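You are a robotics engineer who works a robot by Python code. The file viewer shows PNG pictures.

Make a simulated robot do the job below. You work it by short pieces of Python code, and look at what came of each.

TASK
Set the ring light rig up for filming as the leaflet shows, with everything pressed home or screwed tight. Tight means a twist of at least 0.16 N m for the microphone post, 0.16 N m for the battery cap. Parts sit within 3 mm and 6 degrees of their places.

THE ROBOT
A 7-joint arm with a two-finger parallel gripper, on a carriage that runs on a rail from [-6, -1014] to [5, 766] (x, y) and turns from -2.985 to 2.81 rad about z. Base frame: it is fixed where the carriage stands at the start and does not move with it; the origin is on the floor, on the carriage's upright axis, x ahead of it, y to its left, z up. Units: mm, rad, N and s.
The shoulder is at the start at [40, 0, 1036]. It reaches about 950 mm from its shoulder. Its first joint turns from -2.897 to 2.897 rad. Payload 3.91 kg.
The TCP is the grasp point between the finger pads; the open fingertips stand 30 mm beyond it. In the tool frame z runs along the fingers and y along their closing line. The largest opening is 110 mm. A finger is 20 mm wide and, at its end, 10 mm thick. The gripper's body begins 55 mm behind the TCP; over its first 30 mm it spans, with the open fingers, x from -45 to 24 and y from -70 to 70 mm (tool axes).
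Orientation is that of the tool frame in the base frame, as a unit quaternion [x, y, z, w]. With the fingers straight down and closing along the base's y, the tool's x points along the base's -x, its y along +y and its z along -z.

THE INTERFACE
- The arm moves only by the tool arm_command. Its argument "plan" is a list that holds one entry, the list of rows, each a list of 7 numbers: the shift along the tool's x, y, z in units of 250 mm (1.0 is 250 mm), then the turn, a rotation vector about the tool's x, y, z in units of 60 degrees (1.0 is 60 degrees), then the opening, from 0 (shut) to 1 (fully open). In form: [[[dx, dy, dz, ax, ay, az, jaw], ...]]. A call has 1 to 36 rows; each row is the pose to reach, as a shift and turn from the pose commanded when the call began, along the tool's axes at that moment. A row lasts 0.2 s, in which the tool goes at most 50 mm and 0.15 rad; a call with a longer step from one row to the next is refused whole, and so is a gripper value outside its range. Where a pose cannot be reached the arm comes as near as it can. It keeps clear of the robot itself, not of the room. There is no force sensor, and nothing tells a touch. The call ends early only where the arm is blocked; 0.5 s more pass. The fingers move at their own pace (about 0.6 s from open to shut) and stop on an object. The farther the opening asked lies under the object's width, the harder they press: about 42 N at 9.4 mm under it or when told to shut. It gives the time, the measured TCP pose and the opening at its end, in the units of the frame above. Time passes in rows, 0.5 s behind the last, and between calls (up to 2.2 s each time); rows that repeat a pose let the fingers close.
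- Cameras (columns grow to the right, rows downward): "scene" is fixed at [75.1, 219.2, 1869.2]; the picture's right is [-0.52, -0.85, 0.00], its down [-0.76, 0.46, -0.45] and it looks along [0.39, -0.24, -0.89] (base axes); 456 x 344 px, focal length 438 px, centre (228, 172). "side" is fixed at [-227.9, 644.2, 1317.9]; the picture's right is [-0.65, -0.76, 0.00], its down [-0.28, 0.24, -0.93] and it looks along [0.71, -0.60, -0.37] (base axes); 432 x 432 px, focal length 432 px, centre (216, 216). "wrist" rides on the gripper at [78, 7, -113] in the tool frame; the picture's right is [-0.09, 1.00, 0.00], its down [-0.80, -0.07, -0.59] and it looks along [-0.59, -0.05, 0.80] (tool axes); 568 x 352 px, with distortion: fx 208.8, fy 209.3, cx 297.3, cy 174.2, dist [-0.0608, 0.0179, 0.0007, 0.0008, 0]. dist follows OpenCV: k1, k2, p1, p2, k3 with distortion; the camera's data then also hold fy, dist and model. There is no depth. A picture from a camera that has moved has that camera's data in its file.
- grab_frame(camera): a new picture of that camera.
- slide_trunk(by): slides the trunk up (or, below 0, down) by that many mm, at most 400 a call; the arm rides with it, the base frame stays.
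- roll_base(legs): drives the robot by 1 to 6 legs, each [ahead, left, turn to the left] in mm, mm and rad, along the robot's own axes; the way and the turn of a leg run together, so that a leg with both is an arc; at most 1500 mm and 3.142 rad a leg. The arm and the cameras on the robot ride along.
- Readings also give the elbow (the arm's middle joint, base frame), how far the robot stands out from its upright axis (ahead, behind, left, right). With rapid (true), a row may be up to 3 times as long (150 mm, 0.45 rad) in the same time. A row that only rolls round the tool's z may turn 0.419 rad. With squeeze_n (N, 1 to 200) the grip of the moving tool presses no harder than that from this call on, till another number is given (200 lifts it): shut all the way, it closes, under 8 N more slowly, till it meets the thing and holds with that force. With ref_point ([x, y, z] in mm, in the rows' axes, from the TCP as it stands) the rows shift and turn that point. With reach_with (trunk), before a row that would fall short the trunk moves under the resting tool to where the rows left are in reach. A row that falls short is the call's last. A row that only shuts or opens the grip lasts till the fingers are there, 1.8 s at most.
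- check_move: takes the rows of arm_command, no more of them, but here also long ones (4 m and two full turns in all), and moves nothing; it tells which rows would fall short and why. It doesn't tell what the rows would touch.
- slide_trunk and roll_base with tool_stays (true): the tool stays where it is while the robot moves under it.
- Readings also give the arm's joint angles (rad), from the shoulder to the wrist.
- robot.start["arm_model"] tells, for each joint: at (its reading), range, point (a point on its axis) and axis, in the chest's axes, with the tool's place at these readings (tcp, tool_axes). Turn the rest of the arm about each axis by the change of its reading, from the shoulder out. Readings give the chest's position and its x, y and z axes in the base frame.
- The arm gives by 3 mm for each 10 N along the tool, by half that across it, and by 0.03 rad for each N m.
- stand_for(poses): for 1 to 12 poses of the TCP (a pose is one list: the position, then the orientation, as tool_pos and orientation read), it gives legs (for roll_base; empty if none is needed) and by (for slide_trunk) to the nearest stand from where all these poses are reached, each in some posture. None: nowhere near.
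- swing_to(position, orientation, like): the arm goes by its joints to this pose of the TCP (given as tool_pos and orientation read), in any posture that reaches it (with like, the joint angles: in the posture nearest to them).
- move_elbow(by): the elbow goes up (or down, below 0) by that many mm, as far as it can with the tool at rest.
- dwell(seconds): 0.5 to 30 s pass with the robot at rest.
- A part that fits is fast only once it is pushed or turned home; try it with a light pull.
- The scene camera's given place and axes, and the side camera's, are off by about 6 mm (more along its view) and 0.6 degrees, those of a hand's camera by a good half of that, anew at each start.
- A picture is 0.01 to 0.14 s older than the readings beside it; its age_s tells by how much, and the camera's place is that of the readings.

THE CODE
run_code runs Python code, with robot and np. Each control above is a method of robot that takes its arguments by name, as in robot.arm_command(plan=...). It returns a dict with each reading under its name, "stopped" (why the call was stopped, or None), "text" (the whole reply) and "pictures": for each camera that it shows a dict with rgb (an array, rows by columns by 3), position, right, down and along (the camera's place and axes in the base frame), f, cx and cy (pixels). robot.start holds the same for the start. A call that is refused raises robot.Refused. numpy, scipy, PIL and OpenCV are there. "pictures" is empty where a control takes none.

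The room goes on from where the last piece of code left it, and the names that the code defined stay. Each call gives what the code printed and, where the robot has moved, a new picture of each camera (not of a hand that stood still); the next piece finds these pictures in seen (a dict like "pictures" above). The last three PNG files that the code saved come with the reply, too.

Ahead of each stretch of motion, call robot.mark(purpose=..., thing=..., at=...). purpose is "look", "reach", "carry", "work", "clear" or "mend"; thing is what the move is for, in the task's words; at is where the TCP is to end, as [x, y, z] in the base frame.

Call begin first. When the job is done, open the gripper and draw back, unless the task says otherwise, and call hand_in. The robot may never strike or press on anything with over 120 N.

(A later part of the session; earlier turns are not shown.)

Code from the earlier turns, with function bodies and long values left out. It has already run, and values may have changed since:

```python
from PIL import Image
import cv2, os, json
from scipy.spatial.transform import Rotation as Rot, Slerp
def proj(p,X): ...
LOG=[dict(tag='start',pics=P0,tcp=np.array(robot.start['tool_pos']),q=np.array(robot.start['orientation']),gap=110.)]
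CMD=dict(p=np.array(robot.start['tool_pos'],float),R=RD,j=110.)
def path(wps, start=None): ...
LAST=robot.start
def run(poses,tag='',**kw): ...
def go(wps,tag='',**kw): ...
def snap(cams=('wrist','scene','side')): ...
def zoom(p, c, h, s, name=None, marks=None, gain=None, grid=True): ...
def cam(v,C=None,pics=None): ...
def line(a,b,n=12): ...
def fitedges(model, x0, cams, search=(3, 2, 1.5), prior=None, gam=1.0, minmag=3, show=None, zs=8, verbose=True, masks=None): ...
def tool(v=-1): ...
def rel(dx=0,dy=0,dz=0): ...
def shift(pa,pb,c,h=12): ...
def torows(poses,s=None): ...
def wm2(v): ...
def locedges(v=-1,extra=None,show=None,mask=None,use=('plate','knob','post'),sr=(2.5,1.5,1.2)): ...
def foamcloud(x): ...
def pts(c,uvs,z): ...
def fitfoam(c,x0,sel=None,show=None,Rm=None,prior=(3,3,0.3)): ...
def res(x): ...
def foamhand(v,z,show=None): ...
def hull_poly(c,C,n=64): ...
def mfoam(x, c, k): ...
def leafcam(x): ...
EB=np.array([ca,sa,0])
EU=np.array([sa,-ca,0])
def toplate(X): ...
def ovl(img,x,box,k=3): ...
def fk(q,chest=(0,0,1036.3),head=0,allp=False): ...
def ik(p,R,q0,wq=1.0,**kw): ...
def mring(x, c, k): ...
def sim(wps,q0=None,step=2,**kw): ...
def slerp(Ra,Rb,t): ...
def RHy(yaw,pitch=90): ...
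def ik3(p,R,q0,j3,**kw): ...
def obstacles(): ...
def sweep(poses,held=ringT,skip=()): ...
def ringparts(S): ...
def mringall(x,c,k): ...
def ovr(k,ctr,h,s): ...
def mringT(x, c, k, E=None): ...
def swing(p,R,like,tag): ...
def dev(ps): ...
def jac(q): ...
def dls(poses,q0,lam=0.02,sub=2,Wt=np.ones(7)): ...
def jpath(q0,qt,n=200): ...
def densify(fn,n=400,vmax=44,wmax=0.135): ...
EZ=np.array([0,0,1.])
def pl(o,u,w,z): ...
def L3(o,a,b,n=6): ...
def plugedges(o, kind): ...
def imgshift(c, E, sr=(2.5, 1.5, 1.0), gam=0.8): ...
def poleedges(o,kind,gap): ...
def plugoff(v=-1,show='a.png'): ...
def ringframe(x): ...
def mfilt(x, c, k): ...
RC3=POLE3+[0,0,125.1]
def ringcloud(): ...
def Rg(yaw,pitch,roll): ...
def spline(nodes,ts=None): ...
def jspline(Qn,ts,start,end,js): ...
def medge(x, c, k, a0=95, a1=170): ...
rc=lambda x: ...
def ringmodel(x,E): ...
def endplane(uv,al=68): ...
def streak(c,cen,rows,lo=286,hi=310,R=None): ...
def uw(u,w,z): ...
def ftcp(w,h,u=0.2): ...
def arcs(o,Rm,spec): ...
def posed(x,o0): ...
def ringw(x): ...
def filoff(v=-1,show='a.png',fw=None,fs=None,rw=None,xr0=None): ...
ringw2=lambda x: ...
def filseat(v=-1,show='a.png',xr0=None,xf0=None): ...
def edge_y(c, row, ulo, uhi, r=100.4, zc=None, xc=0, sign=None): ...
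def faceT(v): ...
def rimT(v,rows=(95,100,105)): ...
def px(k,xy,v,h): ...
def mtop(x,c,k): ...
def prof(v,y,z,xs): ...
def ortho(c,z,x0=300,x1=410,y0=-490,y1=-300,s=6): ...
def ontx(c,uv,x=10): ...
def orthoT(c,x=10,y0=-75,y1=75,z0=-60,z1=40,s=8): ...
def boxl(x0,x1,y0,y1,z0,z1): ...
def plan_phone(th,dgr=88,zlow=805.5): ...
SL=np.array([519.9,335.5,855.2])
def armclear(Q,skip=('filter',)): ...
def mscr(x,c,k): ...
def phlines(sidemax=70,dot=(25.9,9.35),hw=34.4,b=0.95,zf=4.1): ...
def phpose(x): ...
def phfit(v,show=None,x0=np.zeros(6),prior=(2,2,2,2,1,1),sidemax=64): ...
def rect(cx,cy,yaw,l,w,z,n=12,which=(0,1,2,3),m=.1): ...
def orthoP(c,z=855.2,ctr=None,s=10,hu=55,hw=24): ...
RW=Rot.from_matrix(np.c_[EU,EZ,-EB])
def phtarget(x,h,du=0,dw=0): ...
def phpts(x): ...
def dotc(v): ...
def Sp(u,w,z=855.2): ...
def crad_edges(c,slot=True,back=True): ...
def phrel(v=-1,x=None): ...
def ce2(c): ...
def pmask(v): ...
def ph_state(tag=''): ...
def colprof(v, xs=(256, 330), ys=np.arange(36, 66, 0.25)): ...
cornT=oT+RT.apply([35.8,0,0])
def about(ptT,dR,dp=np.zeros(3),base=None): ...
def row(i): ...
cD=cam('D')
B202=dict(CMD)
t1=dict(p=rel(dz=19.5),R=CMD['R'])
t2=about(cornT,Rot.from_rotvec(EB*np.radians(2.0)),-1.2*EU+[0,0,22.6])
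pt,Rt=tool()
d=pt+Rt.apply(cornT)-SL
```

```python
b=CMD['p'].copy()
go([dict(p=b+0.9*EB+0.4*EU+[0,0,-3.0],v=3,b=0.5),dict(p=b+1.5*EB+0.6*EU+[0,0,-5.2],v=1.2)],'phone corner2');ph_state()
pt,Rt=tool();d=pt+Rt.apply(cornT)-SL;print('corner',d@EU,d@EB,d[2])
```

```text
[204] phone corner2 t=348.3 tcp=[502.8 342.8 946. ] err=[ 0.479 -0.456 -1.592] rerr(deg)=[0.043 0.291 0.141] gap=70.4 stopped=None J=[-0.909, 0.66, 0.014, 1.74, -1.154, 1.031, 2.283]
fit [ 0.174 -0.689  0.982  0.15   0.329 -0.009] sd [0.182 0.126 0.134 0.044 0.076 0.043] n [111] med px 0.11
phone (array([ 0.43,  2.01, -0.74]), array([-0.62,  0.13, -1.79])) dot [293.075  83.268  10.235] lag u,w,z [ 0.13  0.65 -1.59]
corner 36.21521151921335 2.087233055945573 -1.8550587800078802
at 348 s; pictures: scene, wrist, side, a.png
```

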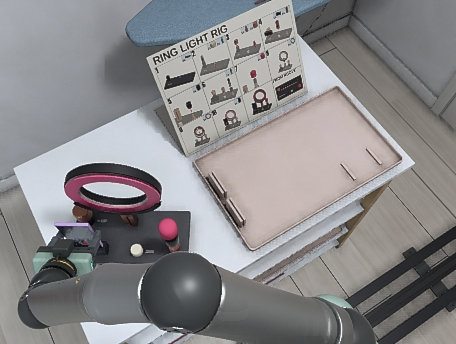

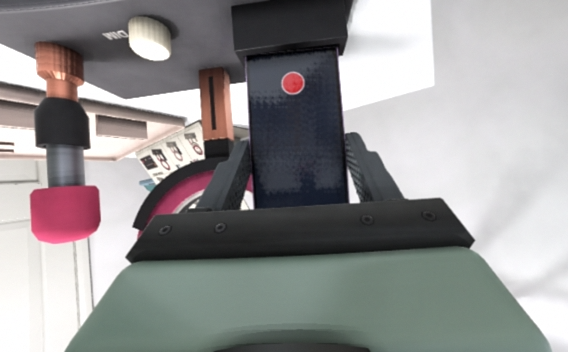

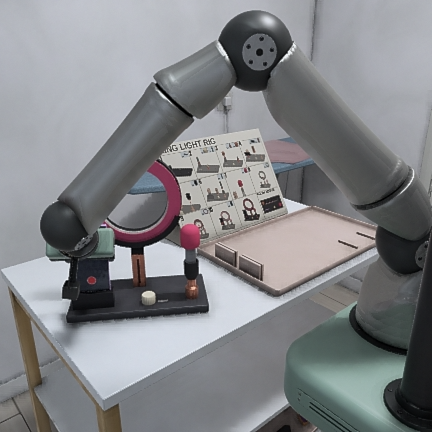

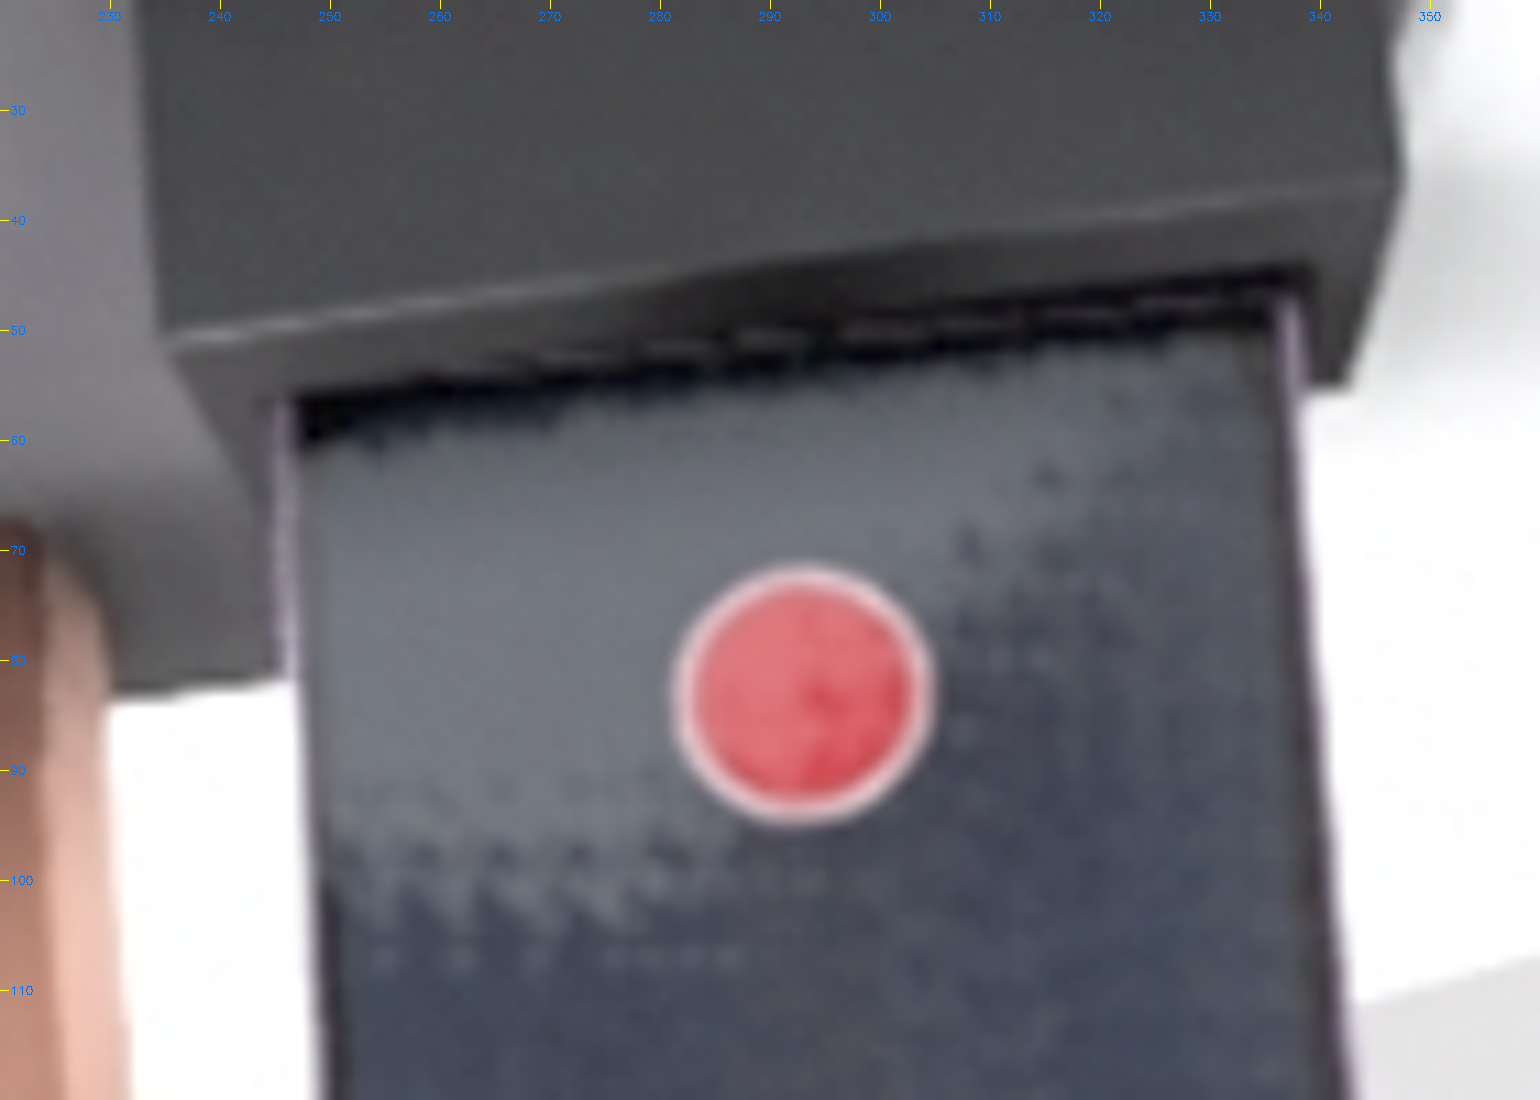

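```python
un=Rot.from_rotvec(-EB*np.radians(2.0))
t2=about(cornT,un,0.1*EU-0.4*EB+[0,0,-0.6]);t3=about(cornT,un,-0.1*EU-0.5*EB+[0,0,-4])
go([dict(t2,v=2,w=0.018),dict(t3,v=2)],'phone upright2');ph_state()
print(CMD['p'],B202['p'],(CMD['R']*B202['R'].inv()).magnitude())
if phrel()[0][2]<-4.5:
    b=CMD['p'].copy()
    robot.mark(purpose='work',thing='phone',at=[float(b[0]),float(b[1]),927.5])
    go([dict(p=[b[0],b[1],929],v=5,b=1),dict(p=[b[0],b[1],919.3],v=2.5,hold=1)],'phone press2');ph_state()
```

```text
[205] phone upright2 t=349.2 tcp=[504.5 347.1 942.7] err=[0.808 0.759 0.303] rerr(deg)=[ 0.15  -0.164  0.217] gap=70.4 stopped=None J=[-0.911, 0.682, 0.016, 1.712, -1.141, 1.054, 2.253]
fit [ 0.234 -0.949  0.251  0.059  0.254 -0.009] sd [0.185 0.127 0.13  0.044 0.082 0.043] n [107] med px 0.12
phone (array([-0.64,  1.26, -4.83]), array([-0.19,  0.14, -0.16])) dot [293.041  83.254  10.261] lag u,w,z [-1.07  0.27  0.3 ]
[503.692 346.341 942.397] [502.473 346.288 928.997] 2.5438405243138e-16
[206] phone press2 t=350.9 tcp=[503.9 347.6 927.1] err=[0.208 1.259 7.8  ] rerr(deg)=[-0.53  -0.661 -0.04 ] gap=70.4 stopped=None J=[-0.923, 0.721, 0.005, 1.707, -1.161, 1.049, 2.29]
fit [ 0.01  -0.356  0.092  0.149  0.049  0.02 ] sd [0.151 0.12  0.103 0.039 0.072 0.049] n [109] med px 0.11
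phone (array([ -0.73,   1.88, -20.91]), array([ 0.65,  0.04, -0.02])) dot [292.968  84.458   9.448] lag u,w,z [-1.17 -0.5   7.8 ]
at 351 s; pictures: scene, wrist, side, a.png
```

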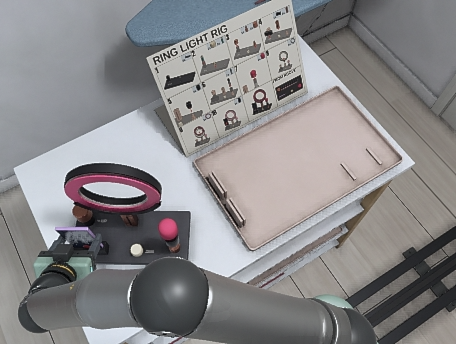

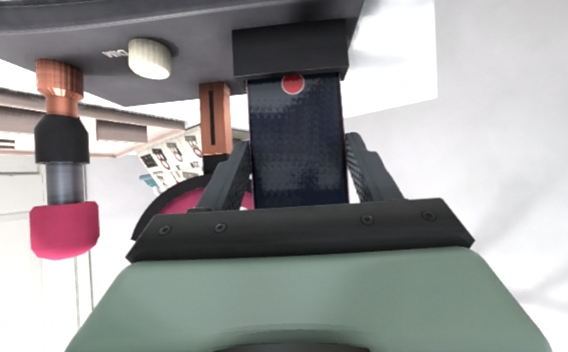

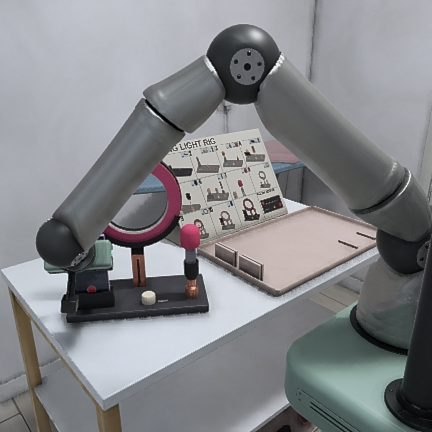

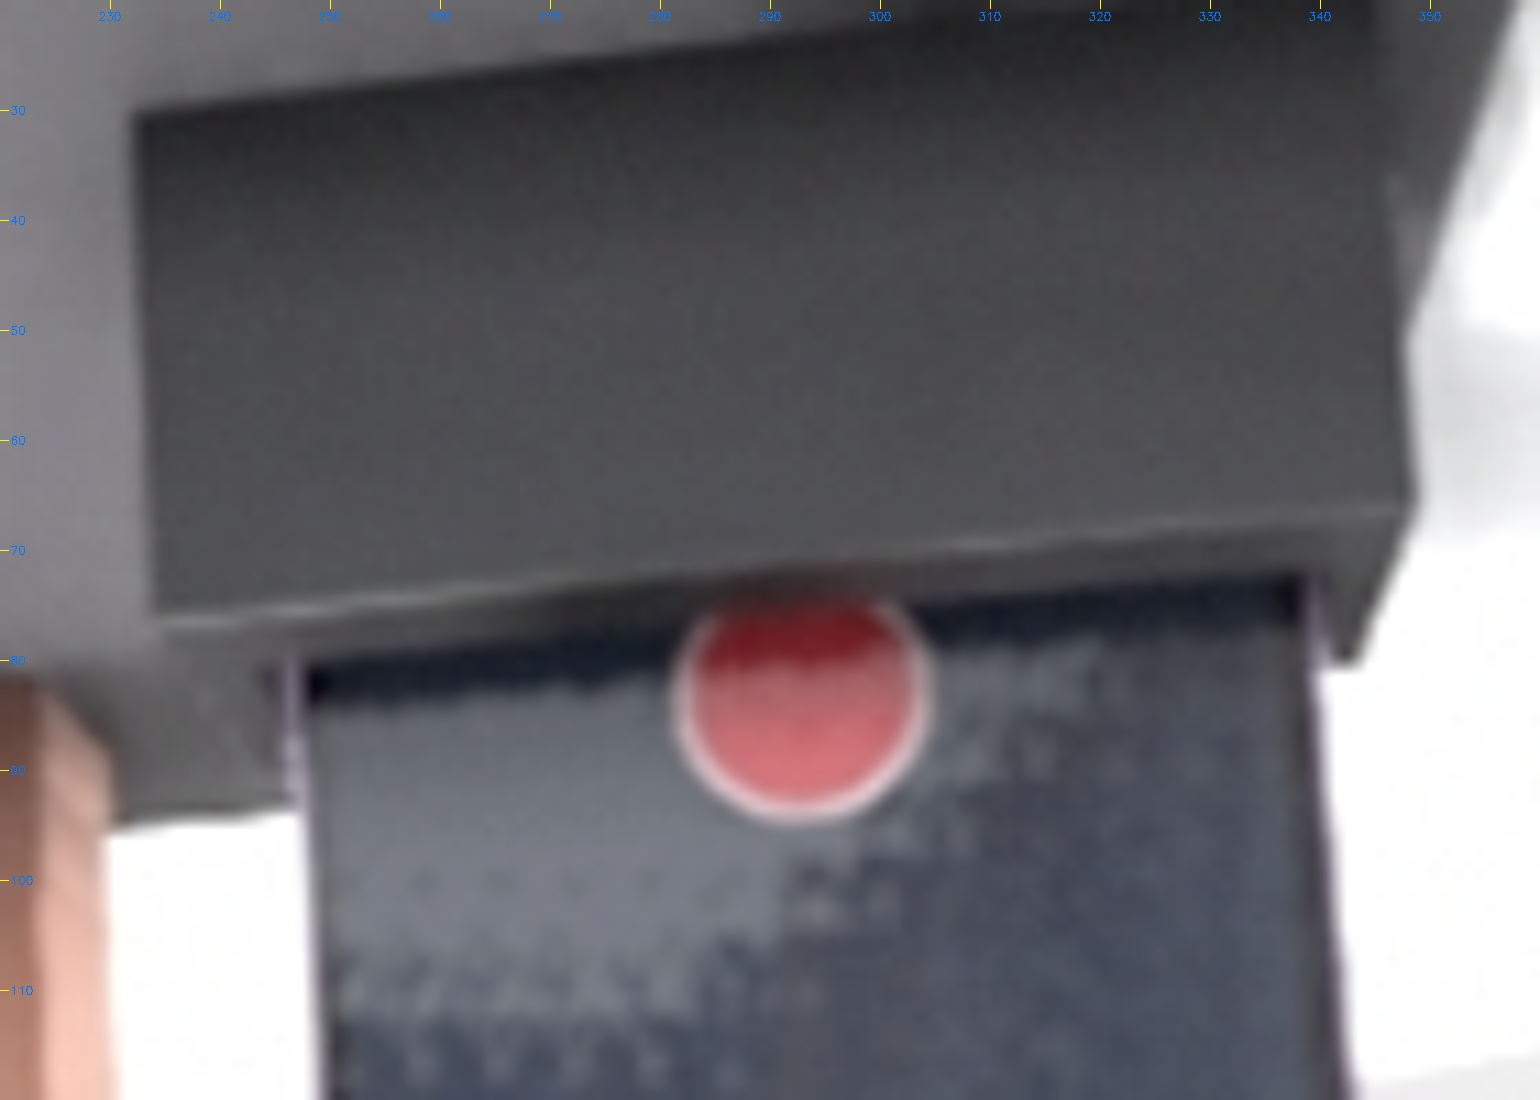

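```python
b=CMD['p'].copy();b[2]=927.2;zt=CMD['R'].apply([0,0,1])
end=b-zt*190
ps=path([dict(p=b,v=4.5),dict(j=84),dict(j=94),dict(p=b-zt*55,j=100,v=22,b=10),dict(p=end,j=110,v=40)])
print(len(ps),sweep([(p,R) for p,R,j in ps],held=np.zeros((1,3))),armclear(dls(ps,np.array(LAST['joint angles']))))
print(robot.check_move(plan=[torows(ps)])['text'])
robot.mark(purpose='clear',thing='phone',at=list(map(float,end)))
run(ps,'phone release');P=snap()
Image.fromarray(zoom(cam(-1),(284,176),(284,176),3,grid=False,gain=0.8)[::-1,::-1]).save('a.png')
Image.fromarray(zoom(cam('S',pics=P),(128,215),(80,65),10,gain=0.7)).save('b.png')
Image.fromarray(zoom(cam('D',pics=P),(135,235),(85,95),8,gain=0.8)).save('c.png')
```

```text
10 {'filter': (313, 3), 'leaflet': (354, 0), 'mic': (121, 3), 'pole': (86, 0), 'cap': (53, 0), 'ring': (53, 1), 'table': (94, 0)} {'leaflet': (407, 0), 'mic': (150, 0), 'pole': (137, 0), 'cap': (123, 0), 'ring': (92, 3)}
every row is in reach
[207] phone release t=353.6 tcp=[ 375.3  426.  1043.2] err=[-1.833 -0.07  -1.158] rerr(deg)=[ 0.128 -0.051  0.056] gap=110.2 stopped=None J=[-1.094, 0.55, 0.145, 1.625, -0.976, 1.391, 2.197]
at 354 s; pictures: scene, wrist, side, a.png, b.png, c.png
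```

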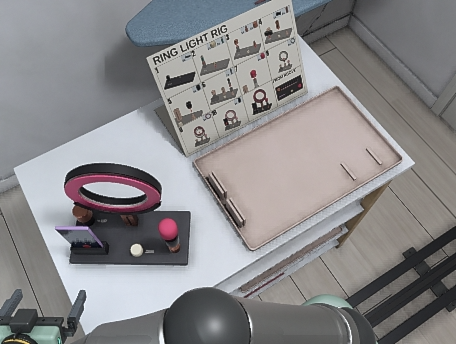

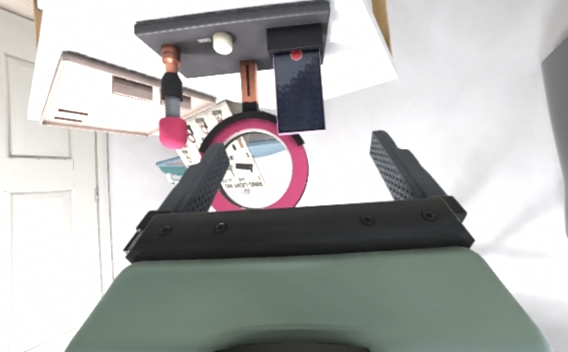

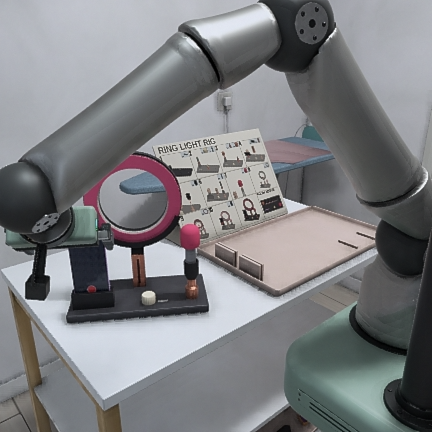

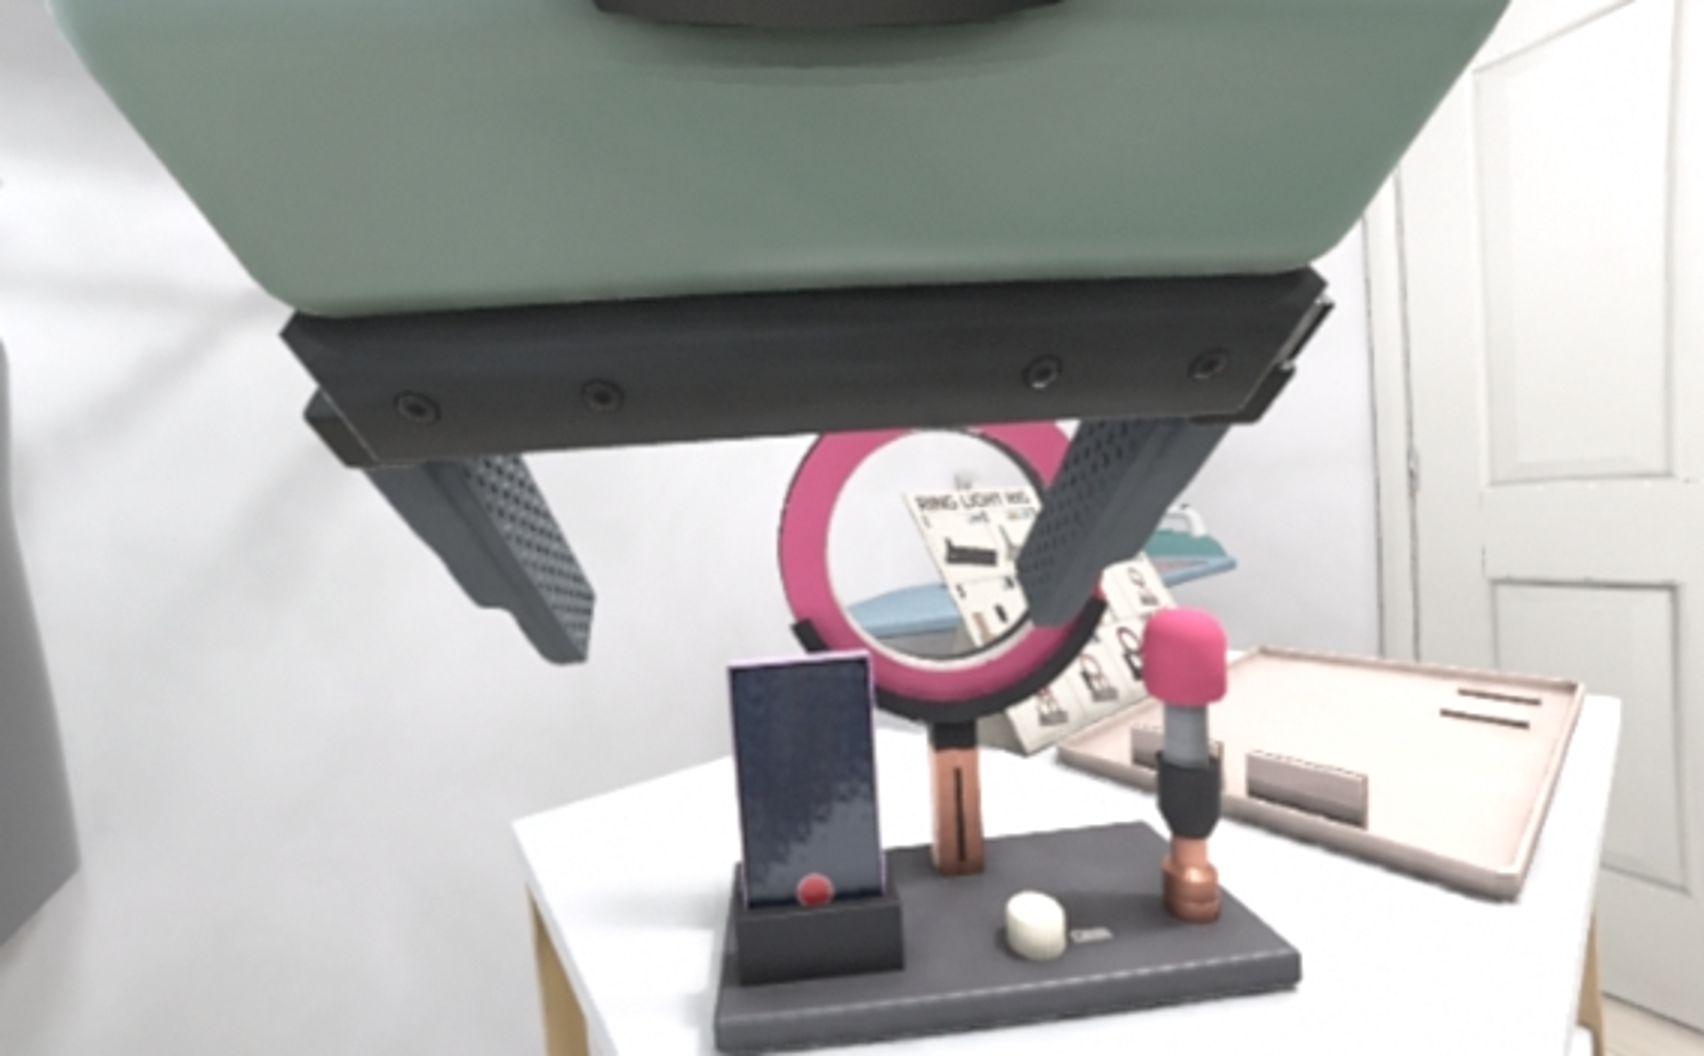

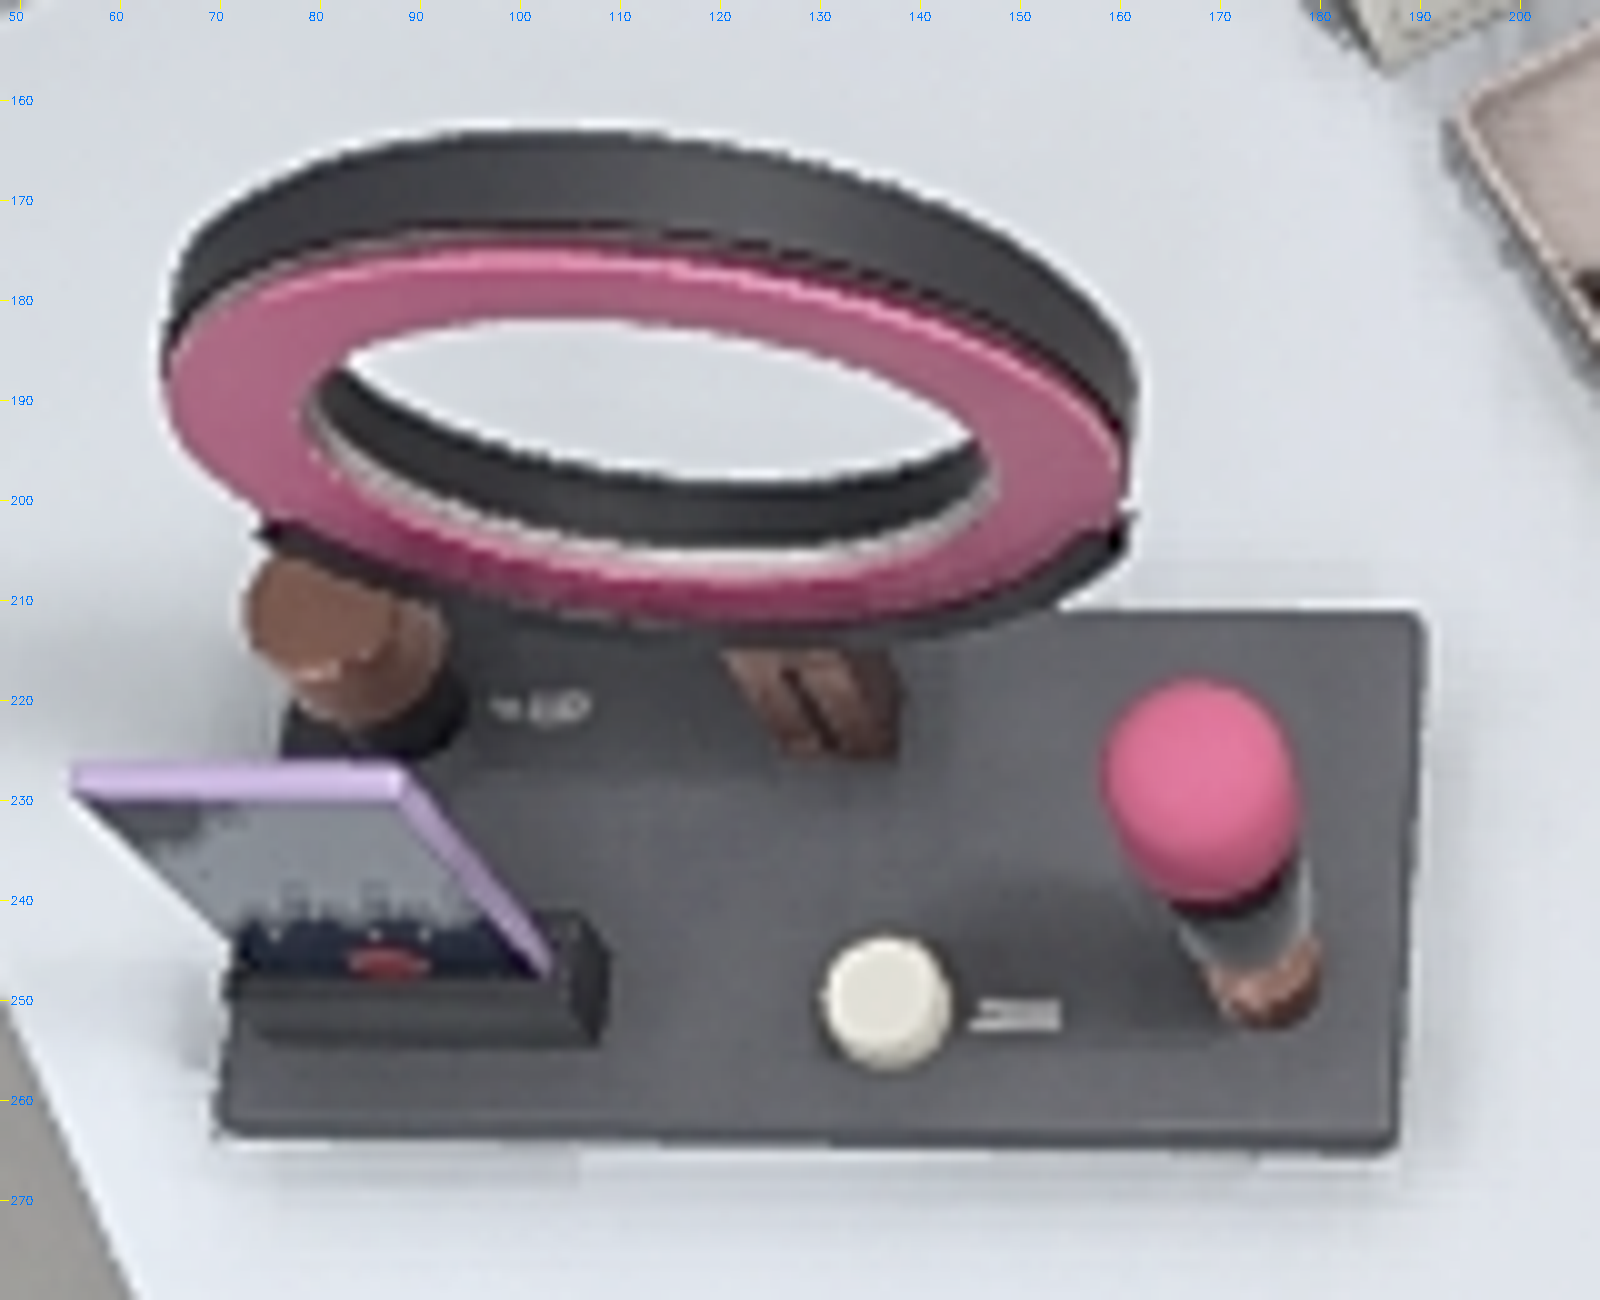

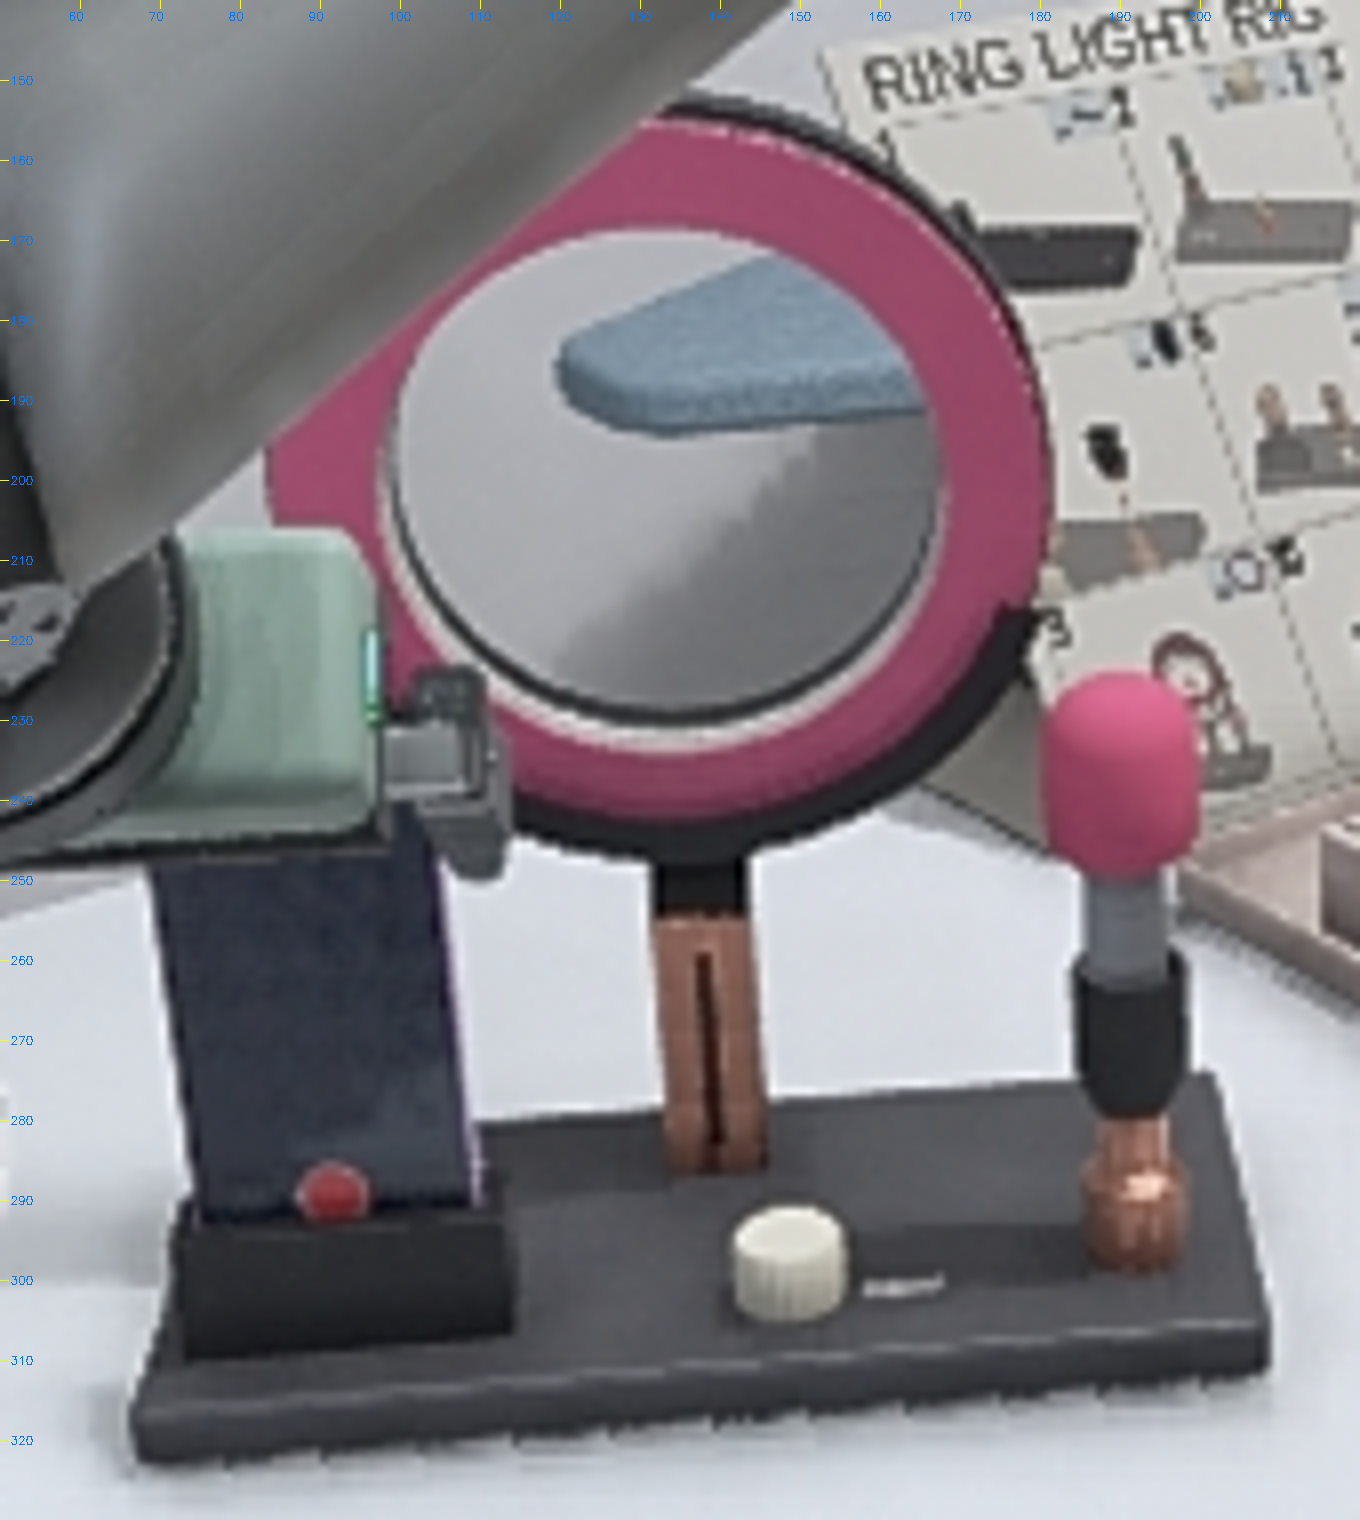

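```python
v=207;cS=cam('S',pics=P);cD=cam('D',pics=P)
locedges(v,extra=lambda c:crad_edges(c,back=False,slot=False),use=('knob','post','plate'),mask=wm2(v),sr=(2,1.5,1.2))
P3=lambda *a:np.array(a,float)
def mph(x,c,k):
    o=Sp(x[0],x[1],834.3+x[2]);R=RW*Rot.from_rotvec(x[3:6],degrees=True)
    if k==0: L=[line(P3(-35.5,45,2),P3(-35.5,138,2),14),line(P3(35.5,75,2),P3(35.5,100,2),6),line(P3(-30,143.5,4),P3(30,143.5,4),14)]
    if k==1: L=[line(P3(-30,144.5,-4),P3(30,144.5,-4),12),line(P3(-30,144.5,4),P3(30,144.5,4),12),line(P3(-35.5,75,4),P3(-35.5,138,4),10),line(P3(35.5,35,4),P3(35.5,138,4),12),line(P3(35.5,35,-4),P3(35.5,138,-4),12)]
    if k==2: L=[line(P3(-35.5,30,3),P3(-35.5,105,3),12),line(P3(35.5,50,0),P3(35.5,110,0),10)]
    return [o+R.apply(l) for l in L]
x=fitedges(mph,np.zeros(6),[cam(v),cS,cD],prior=[.7,.5,.4,3,.6,1],search=(2,1.5,1),show='a.png')
print('phone centre offset u,w,z',(np.c_[EU,EB,EZ].T@((RW*Rot.from_rotvec(x[3:6],degrees=True)).apply([0,72.25,0])-[0,0,72.25]))+x[:3])
for i in (184,185,186,187,188):
    try:
        print(i,LOG[i]['tag']);filseat(i,show='b.png')
    except Exception as e: print(i,e)
Image.fromarray(np.hstack([zoom(cam(i),(305,75),(40,75),7,gain=0.8) for i in (187,188,189)])).save('b.png')
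# scene view: filter against ring
def mfs(x,c,k):
    orr,Rr=posed(x[:5],RC3);of,Rf_=posed(x[5:],RC3)
    if k==0: return arcs(orr,Rr,[(100.3,9.9,20,160,24),(69.8,9.9,215,325,16),(69.8,-9.9,215,325,16)])+arcs(of,Rf_,[(72,-1.5,40,140,20),(72,1.5,215,325,20)])
    if k==1: return arcs(orr,Rr,[(100.3,9.9,25,85,12),(69.8,-9.9,235,305,12),(69.8,9.9,235,305,12)])+arcs(of,Rf_,[(72,-1.5,30,150,20),(72,0.5,235,315,14),(98,1.5,30,80,12)])
x2=fitedges(mfs,[0.3,-0.3,0.9,0.5,-0.4,0.3,-14.5,-0.5,1.5,-0.4],[cS,cD],prior=[2,2,1,.5,.5,2,2,2,1,.5],search=(1.5,1),show='c.png')
print(x2[5:8]-x2[:3])
```

```text
fit [ 0.065  0.627  0.355 -0.033  0.039  0.039] sd [0.283 0.295 0.308 0.056 0.057 0.064] n [134] med px 0.11
fit [-0.116 -0.48   0.643 -0.14  -1.805  0.134] sd [0.293 0.604 0.169 0.292 0.304 0.183] n [29, 54, 22] med px 0.16
phone centre offset u,w,z [-0.282 -0.301  0.643]
184 straddle
ring [ 0.479  0.384  0.416  0.738 -0.319] filter [  0.449 -17.752  -0.066  -0.077   1.092]
filter centre in ring frame (right,back,up) [  0.071 -18.141  -0.248]  gap behind it: top,right,left,bottom [5.3, 5.0, 9.5, 8.1]
185 filter nudge
ring [ 0.36   1.144 -0.11   1.159 -0.229] filter [  0.984 -14.853   0.407   0.81   -0.209]
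filter centre in ring frame (right,back,up) [  0.688 -15.981   0.841]  gap behind it: top,right,left,bottom [4.0, 4.8, 4.8, 5.2]
186 over rim
ring [ 0.542  0.455  0.293  0.916 -0.218] filter [  0.47  -18.004   0.008  -0.103   1.252]
filter centre in ring frame (right,back,up) [ -0.002 -18.461   0.011]  gap behind it: top,right,left,bottom [5.3, 5.4, 10.0, 8.8]
187 filter press
ring [ 0.372  0.226  0.31   1.165 -0.269] filter [  0.421 -18.111  -0.018   0.048   0.986]
filter centre in ring frame (right,back,up) [  0.135 -18.339   0.044]  gap behind it: top,right,left,bottom [5.0, 5.7, 9.6, 8.9]
188 filter press
ring [ 0.556  0.834 -0.049  1.223 -0.219] filter [  0.614 -17.573  -0.217   0.037   0.993]
filter centre in ring frame (right,back,up) [  0.129 -18.406   0.225]  gap behind it: top,right,left,bottom [5.0, 5.8, 9.7, 9.0]
fit [  0.516  -1.39   -0.721   0.154  -0.142   1.306 -13.218  -0.459   3.164  -0.798] sd [0.317 0.245 0.258 0.14  0.256 0.312 0.237 0.267 0.196 0.311] n [79, 63] med px 0.21
[  0.79  -11.828   0.262]
at 354 s; pictures: a.png, b.png, c.png
```

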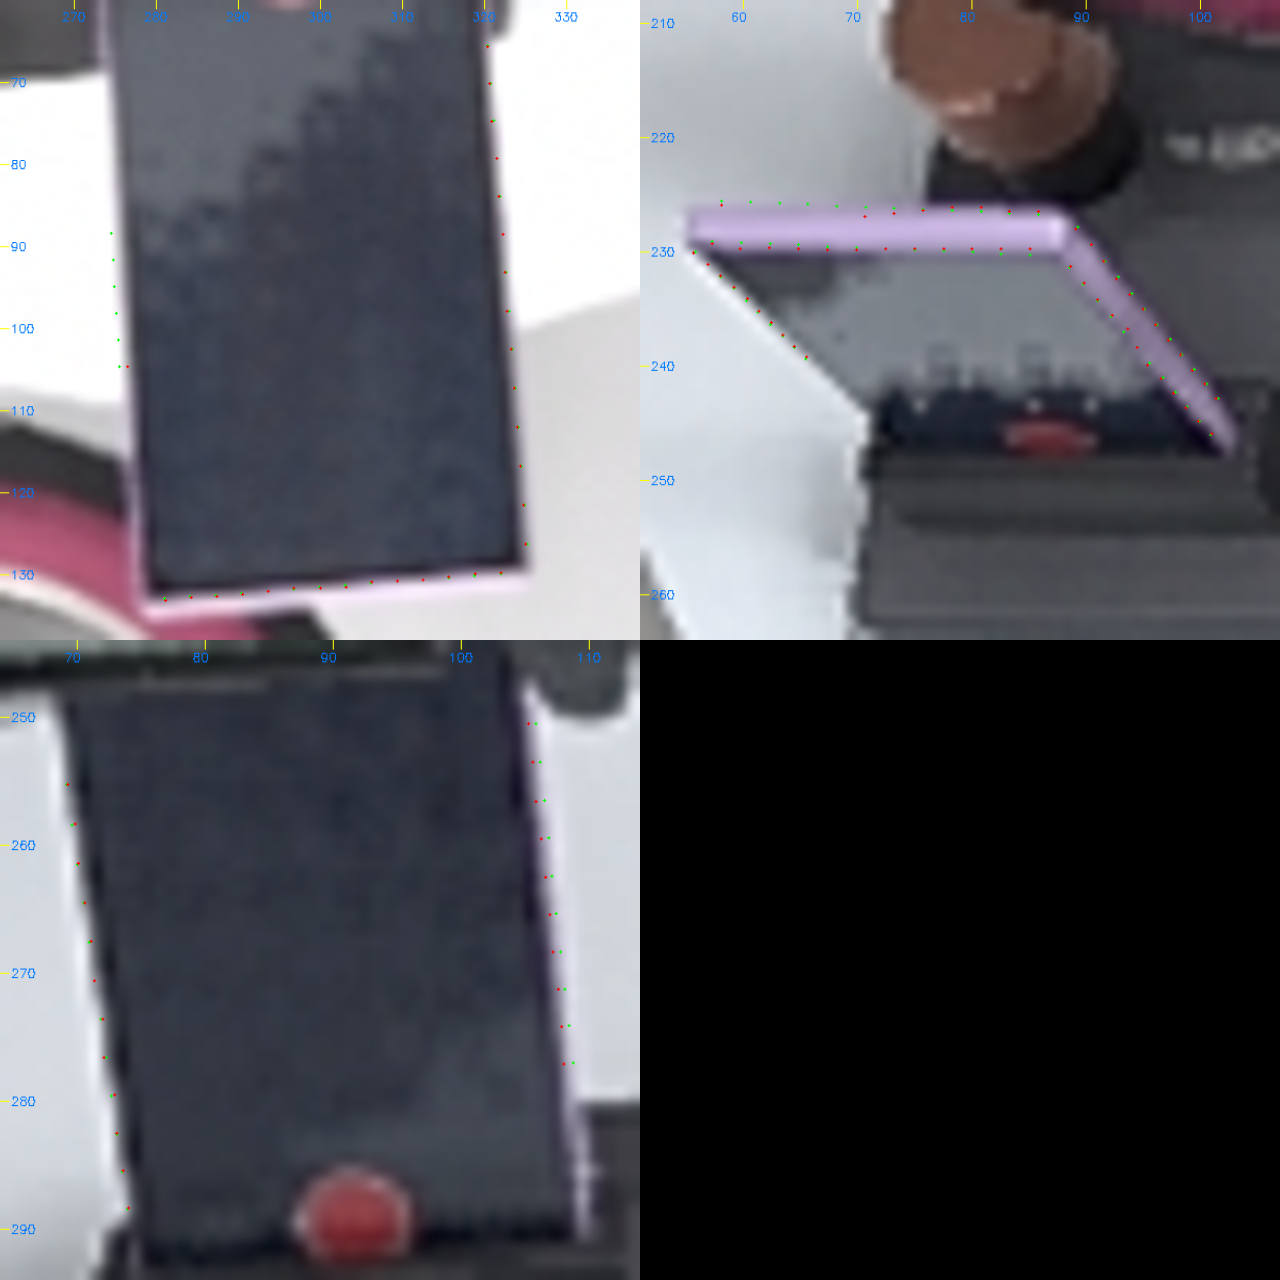

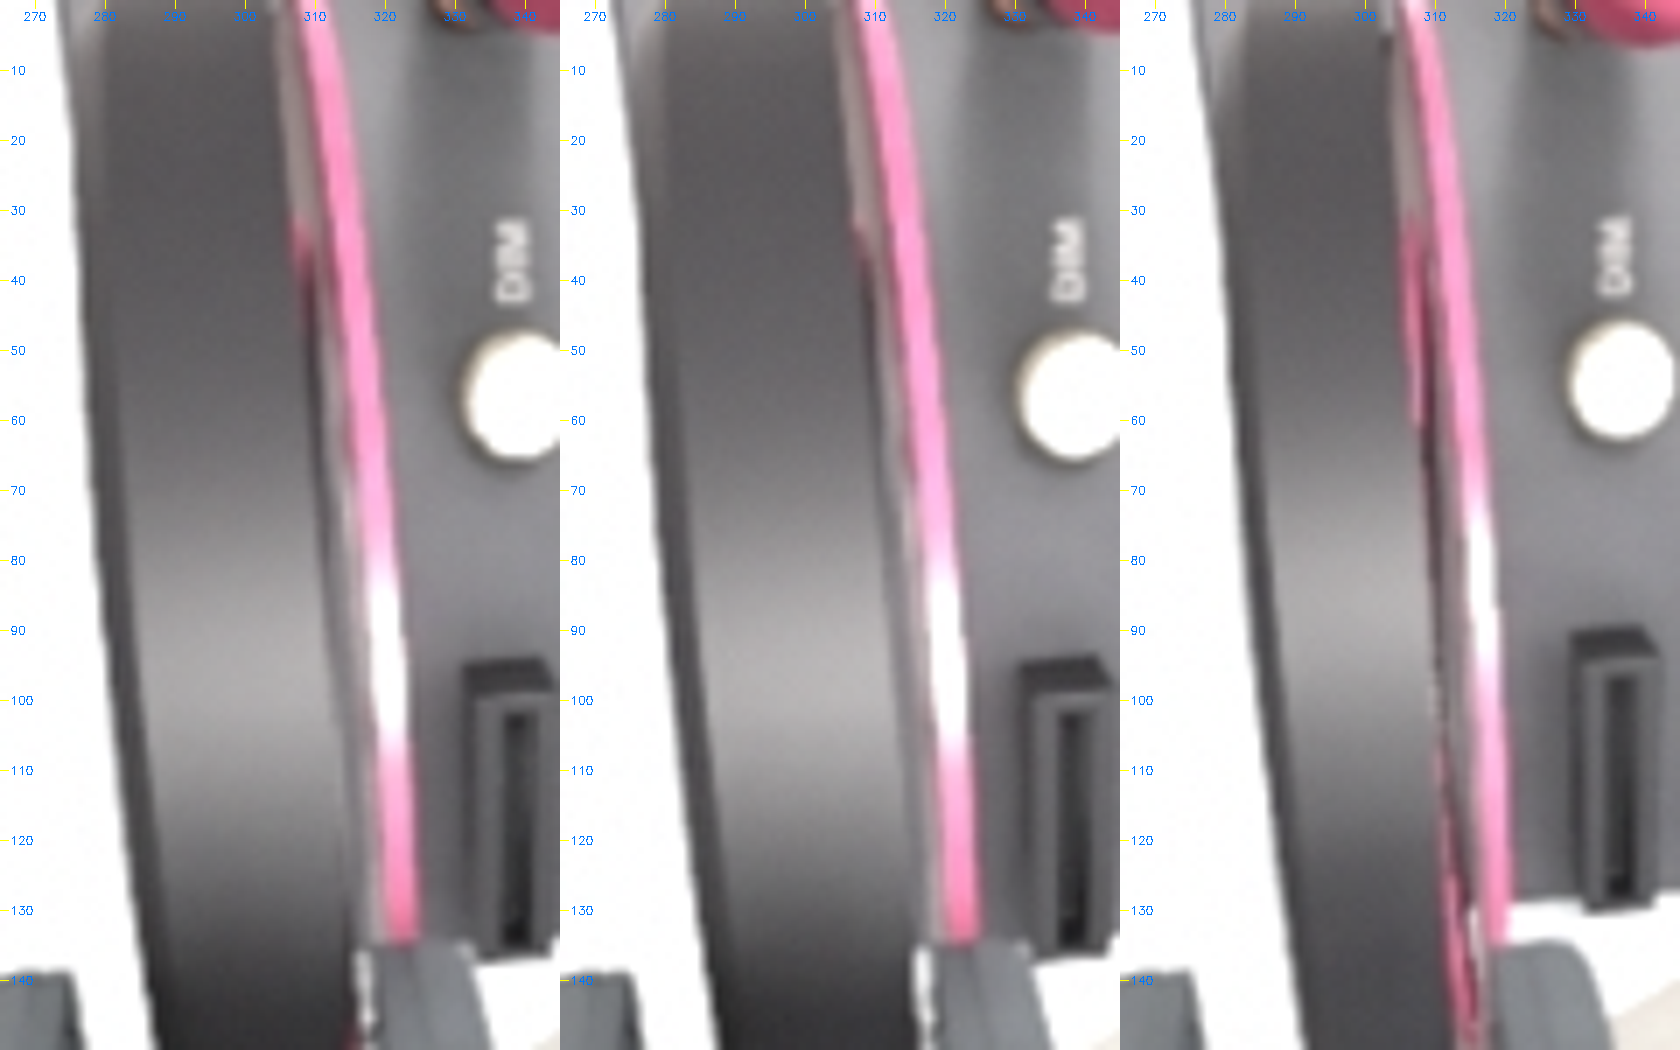

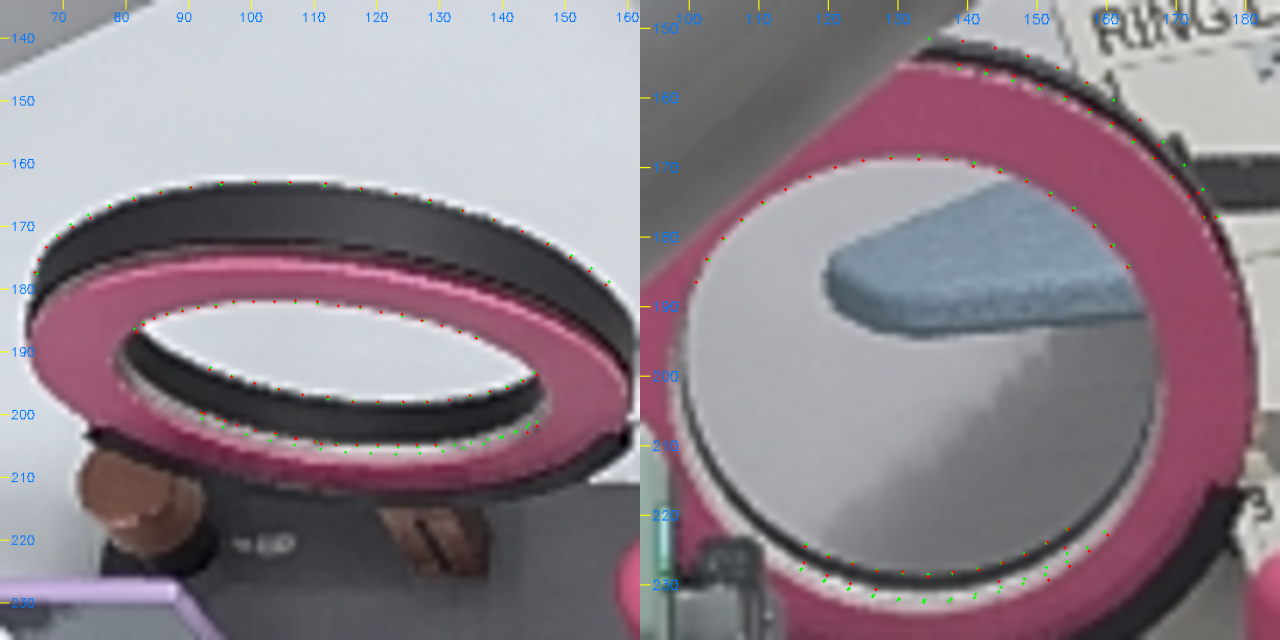

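```python
def unwrap(v,r=99,s=16):
    c=cam(v);A,Wv=np.meshgrid(np.radians(np.arange(0,100,0.1)),np.arange(16,-26,-1/s))
    X=RC3+r*np.cos(A.ravel())[:,None]*EU+r*np.sin(A.ravel())[:,None]*EZ+Wv.ravel()[:,None]*EB
    uv=proj(c,X).astype(np.float32)-.5
    im=cv2.remap((255*(c['rgb']/255.)**0.8).astype(np.uint8),uv[:,0].reshape(A.shape),uv[:,1].reshape(A.shape),cv2.INTER_CUBIC)
    for w in range(-24,16,2): cv2.line(im,(0,(16-w)*s),(12,(16-w)*s),(0,200,0),1);cv2.putText(im,str(w),(14,(16-w)*s+4),0,0.45,(0,120,255),1)
    for a in range(10,100,10): cv2.putText(im,str(a),(a*10,14),0,0.45,(0,120,255),1)
    cv2.putText(im,f"{v} {LOG[v]['tag']}",(60,50),0,0.7,(0,160,0),2)
    return im
ims=[unwrap(v) for v in (183,184,185,189)]
Image.fromarray(np.vstack([np.hstack(ims[:2]),np.hstack(ims[2:])])).save('a.png')
print([(i,LOG[i]['tag']) for i in range(175,190)])
for v in (183,184,185,189): print(v,(np.array(cam(v)['position'])-RC3)@np.c_[EU,EB,EZ])
```

```text
[(175, 'filter hover'), (176, 'filter pre'), (177, 'filter grip'), (178, 'filter over ring'), (179, 'filter to face'), (180, 'filter in'), (181, 'filter in2'), (182, 'filter tilt'), (183, 'filter release'), (184, 'straddle'), (185, 'filter nudge'), (186, 'over rim'), (187, 'filter press'), (188, 'filter press'), (189, 'off filter')]
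183 [ 77.304 -20.851 243.478]
184 [ 79.626  -5.865 231.846]
185 [ 79.468  -5.937 231.891]
189 [ 78.488  -6.883 272.478]
at 354 s; pictures: a.png
```

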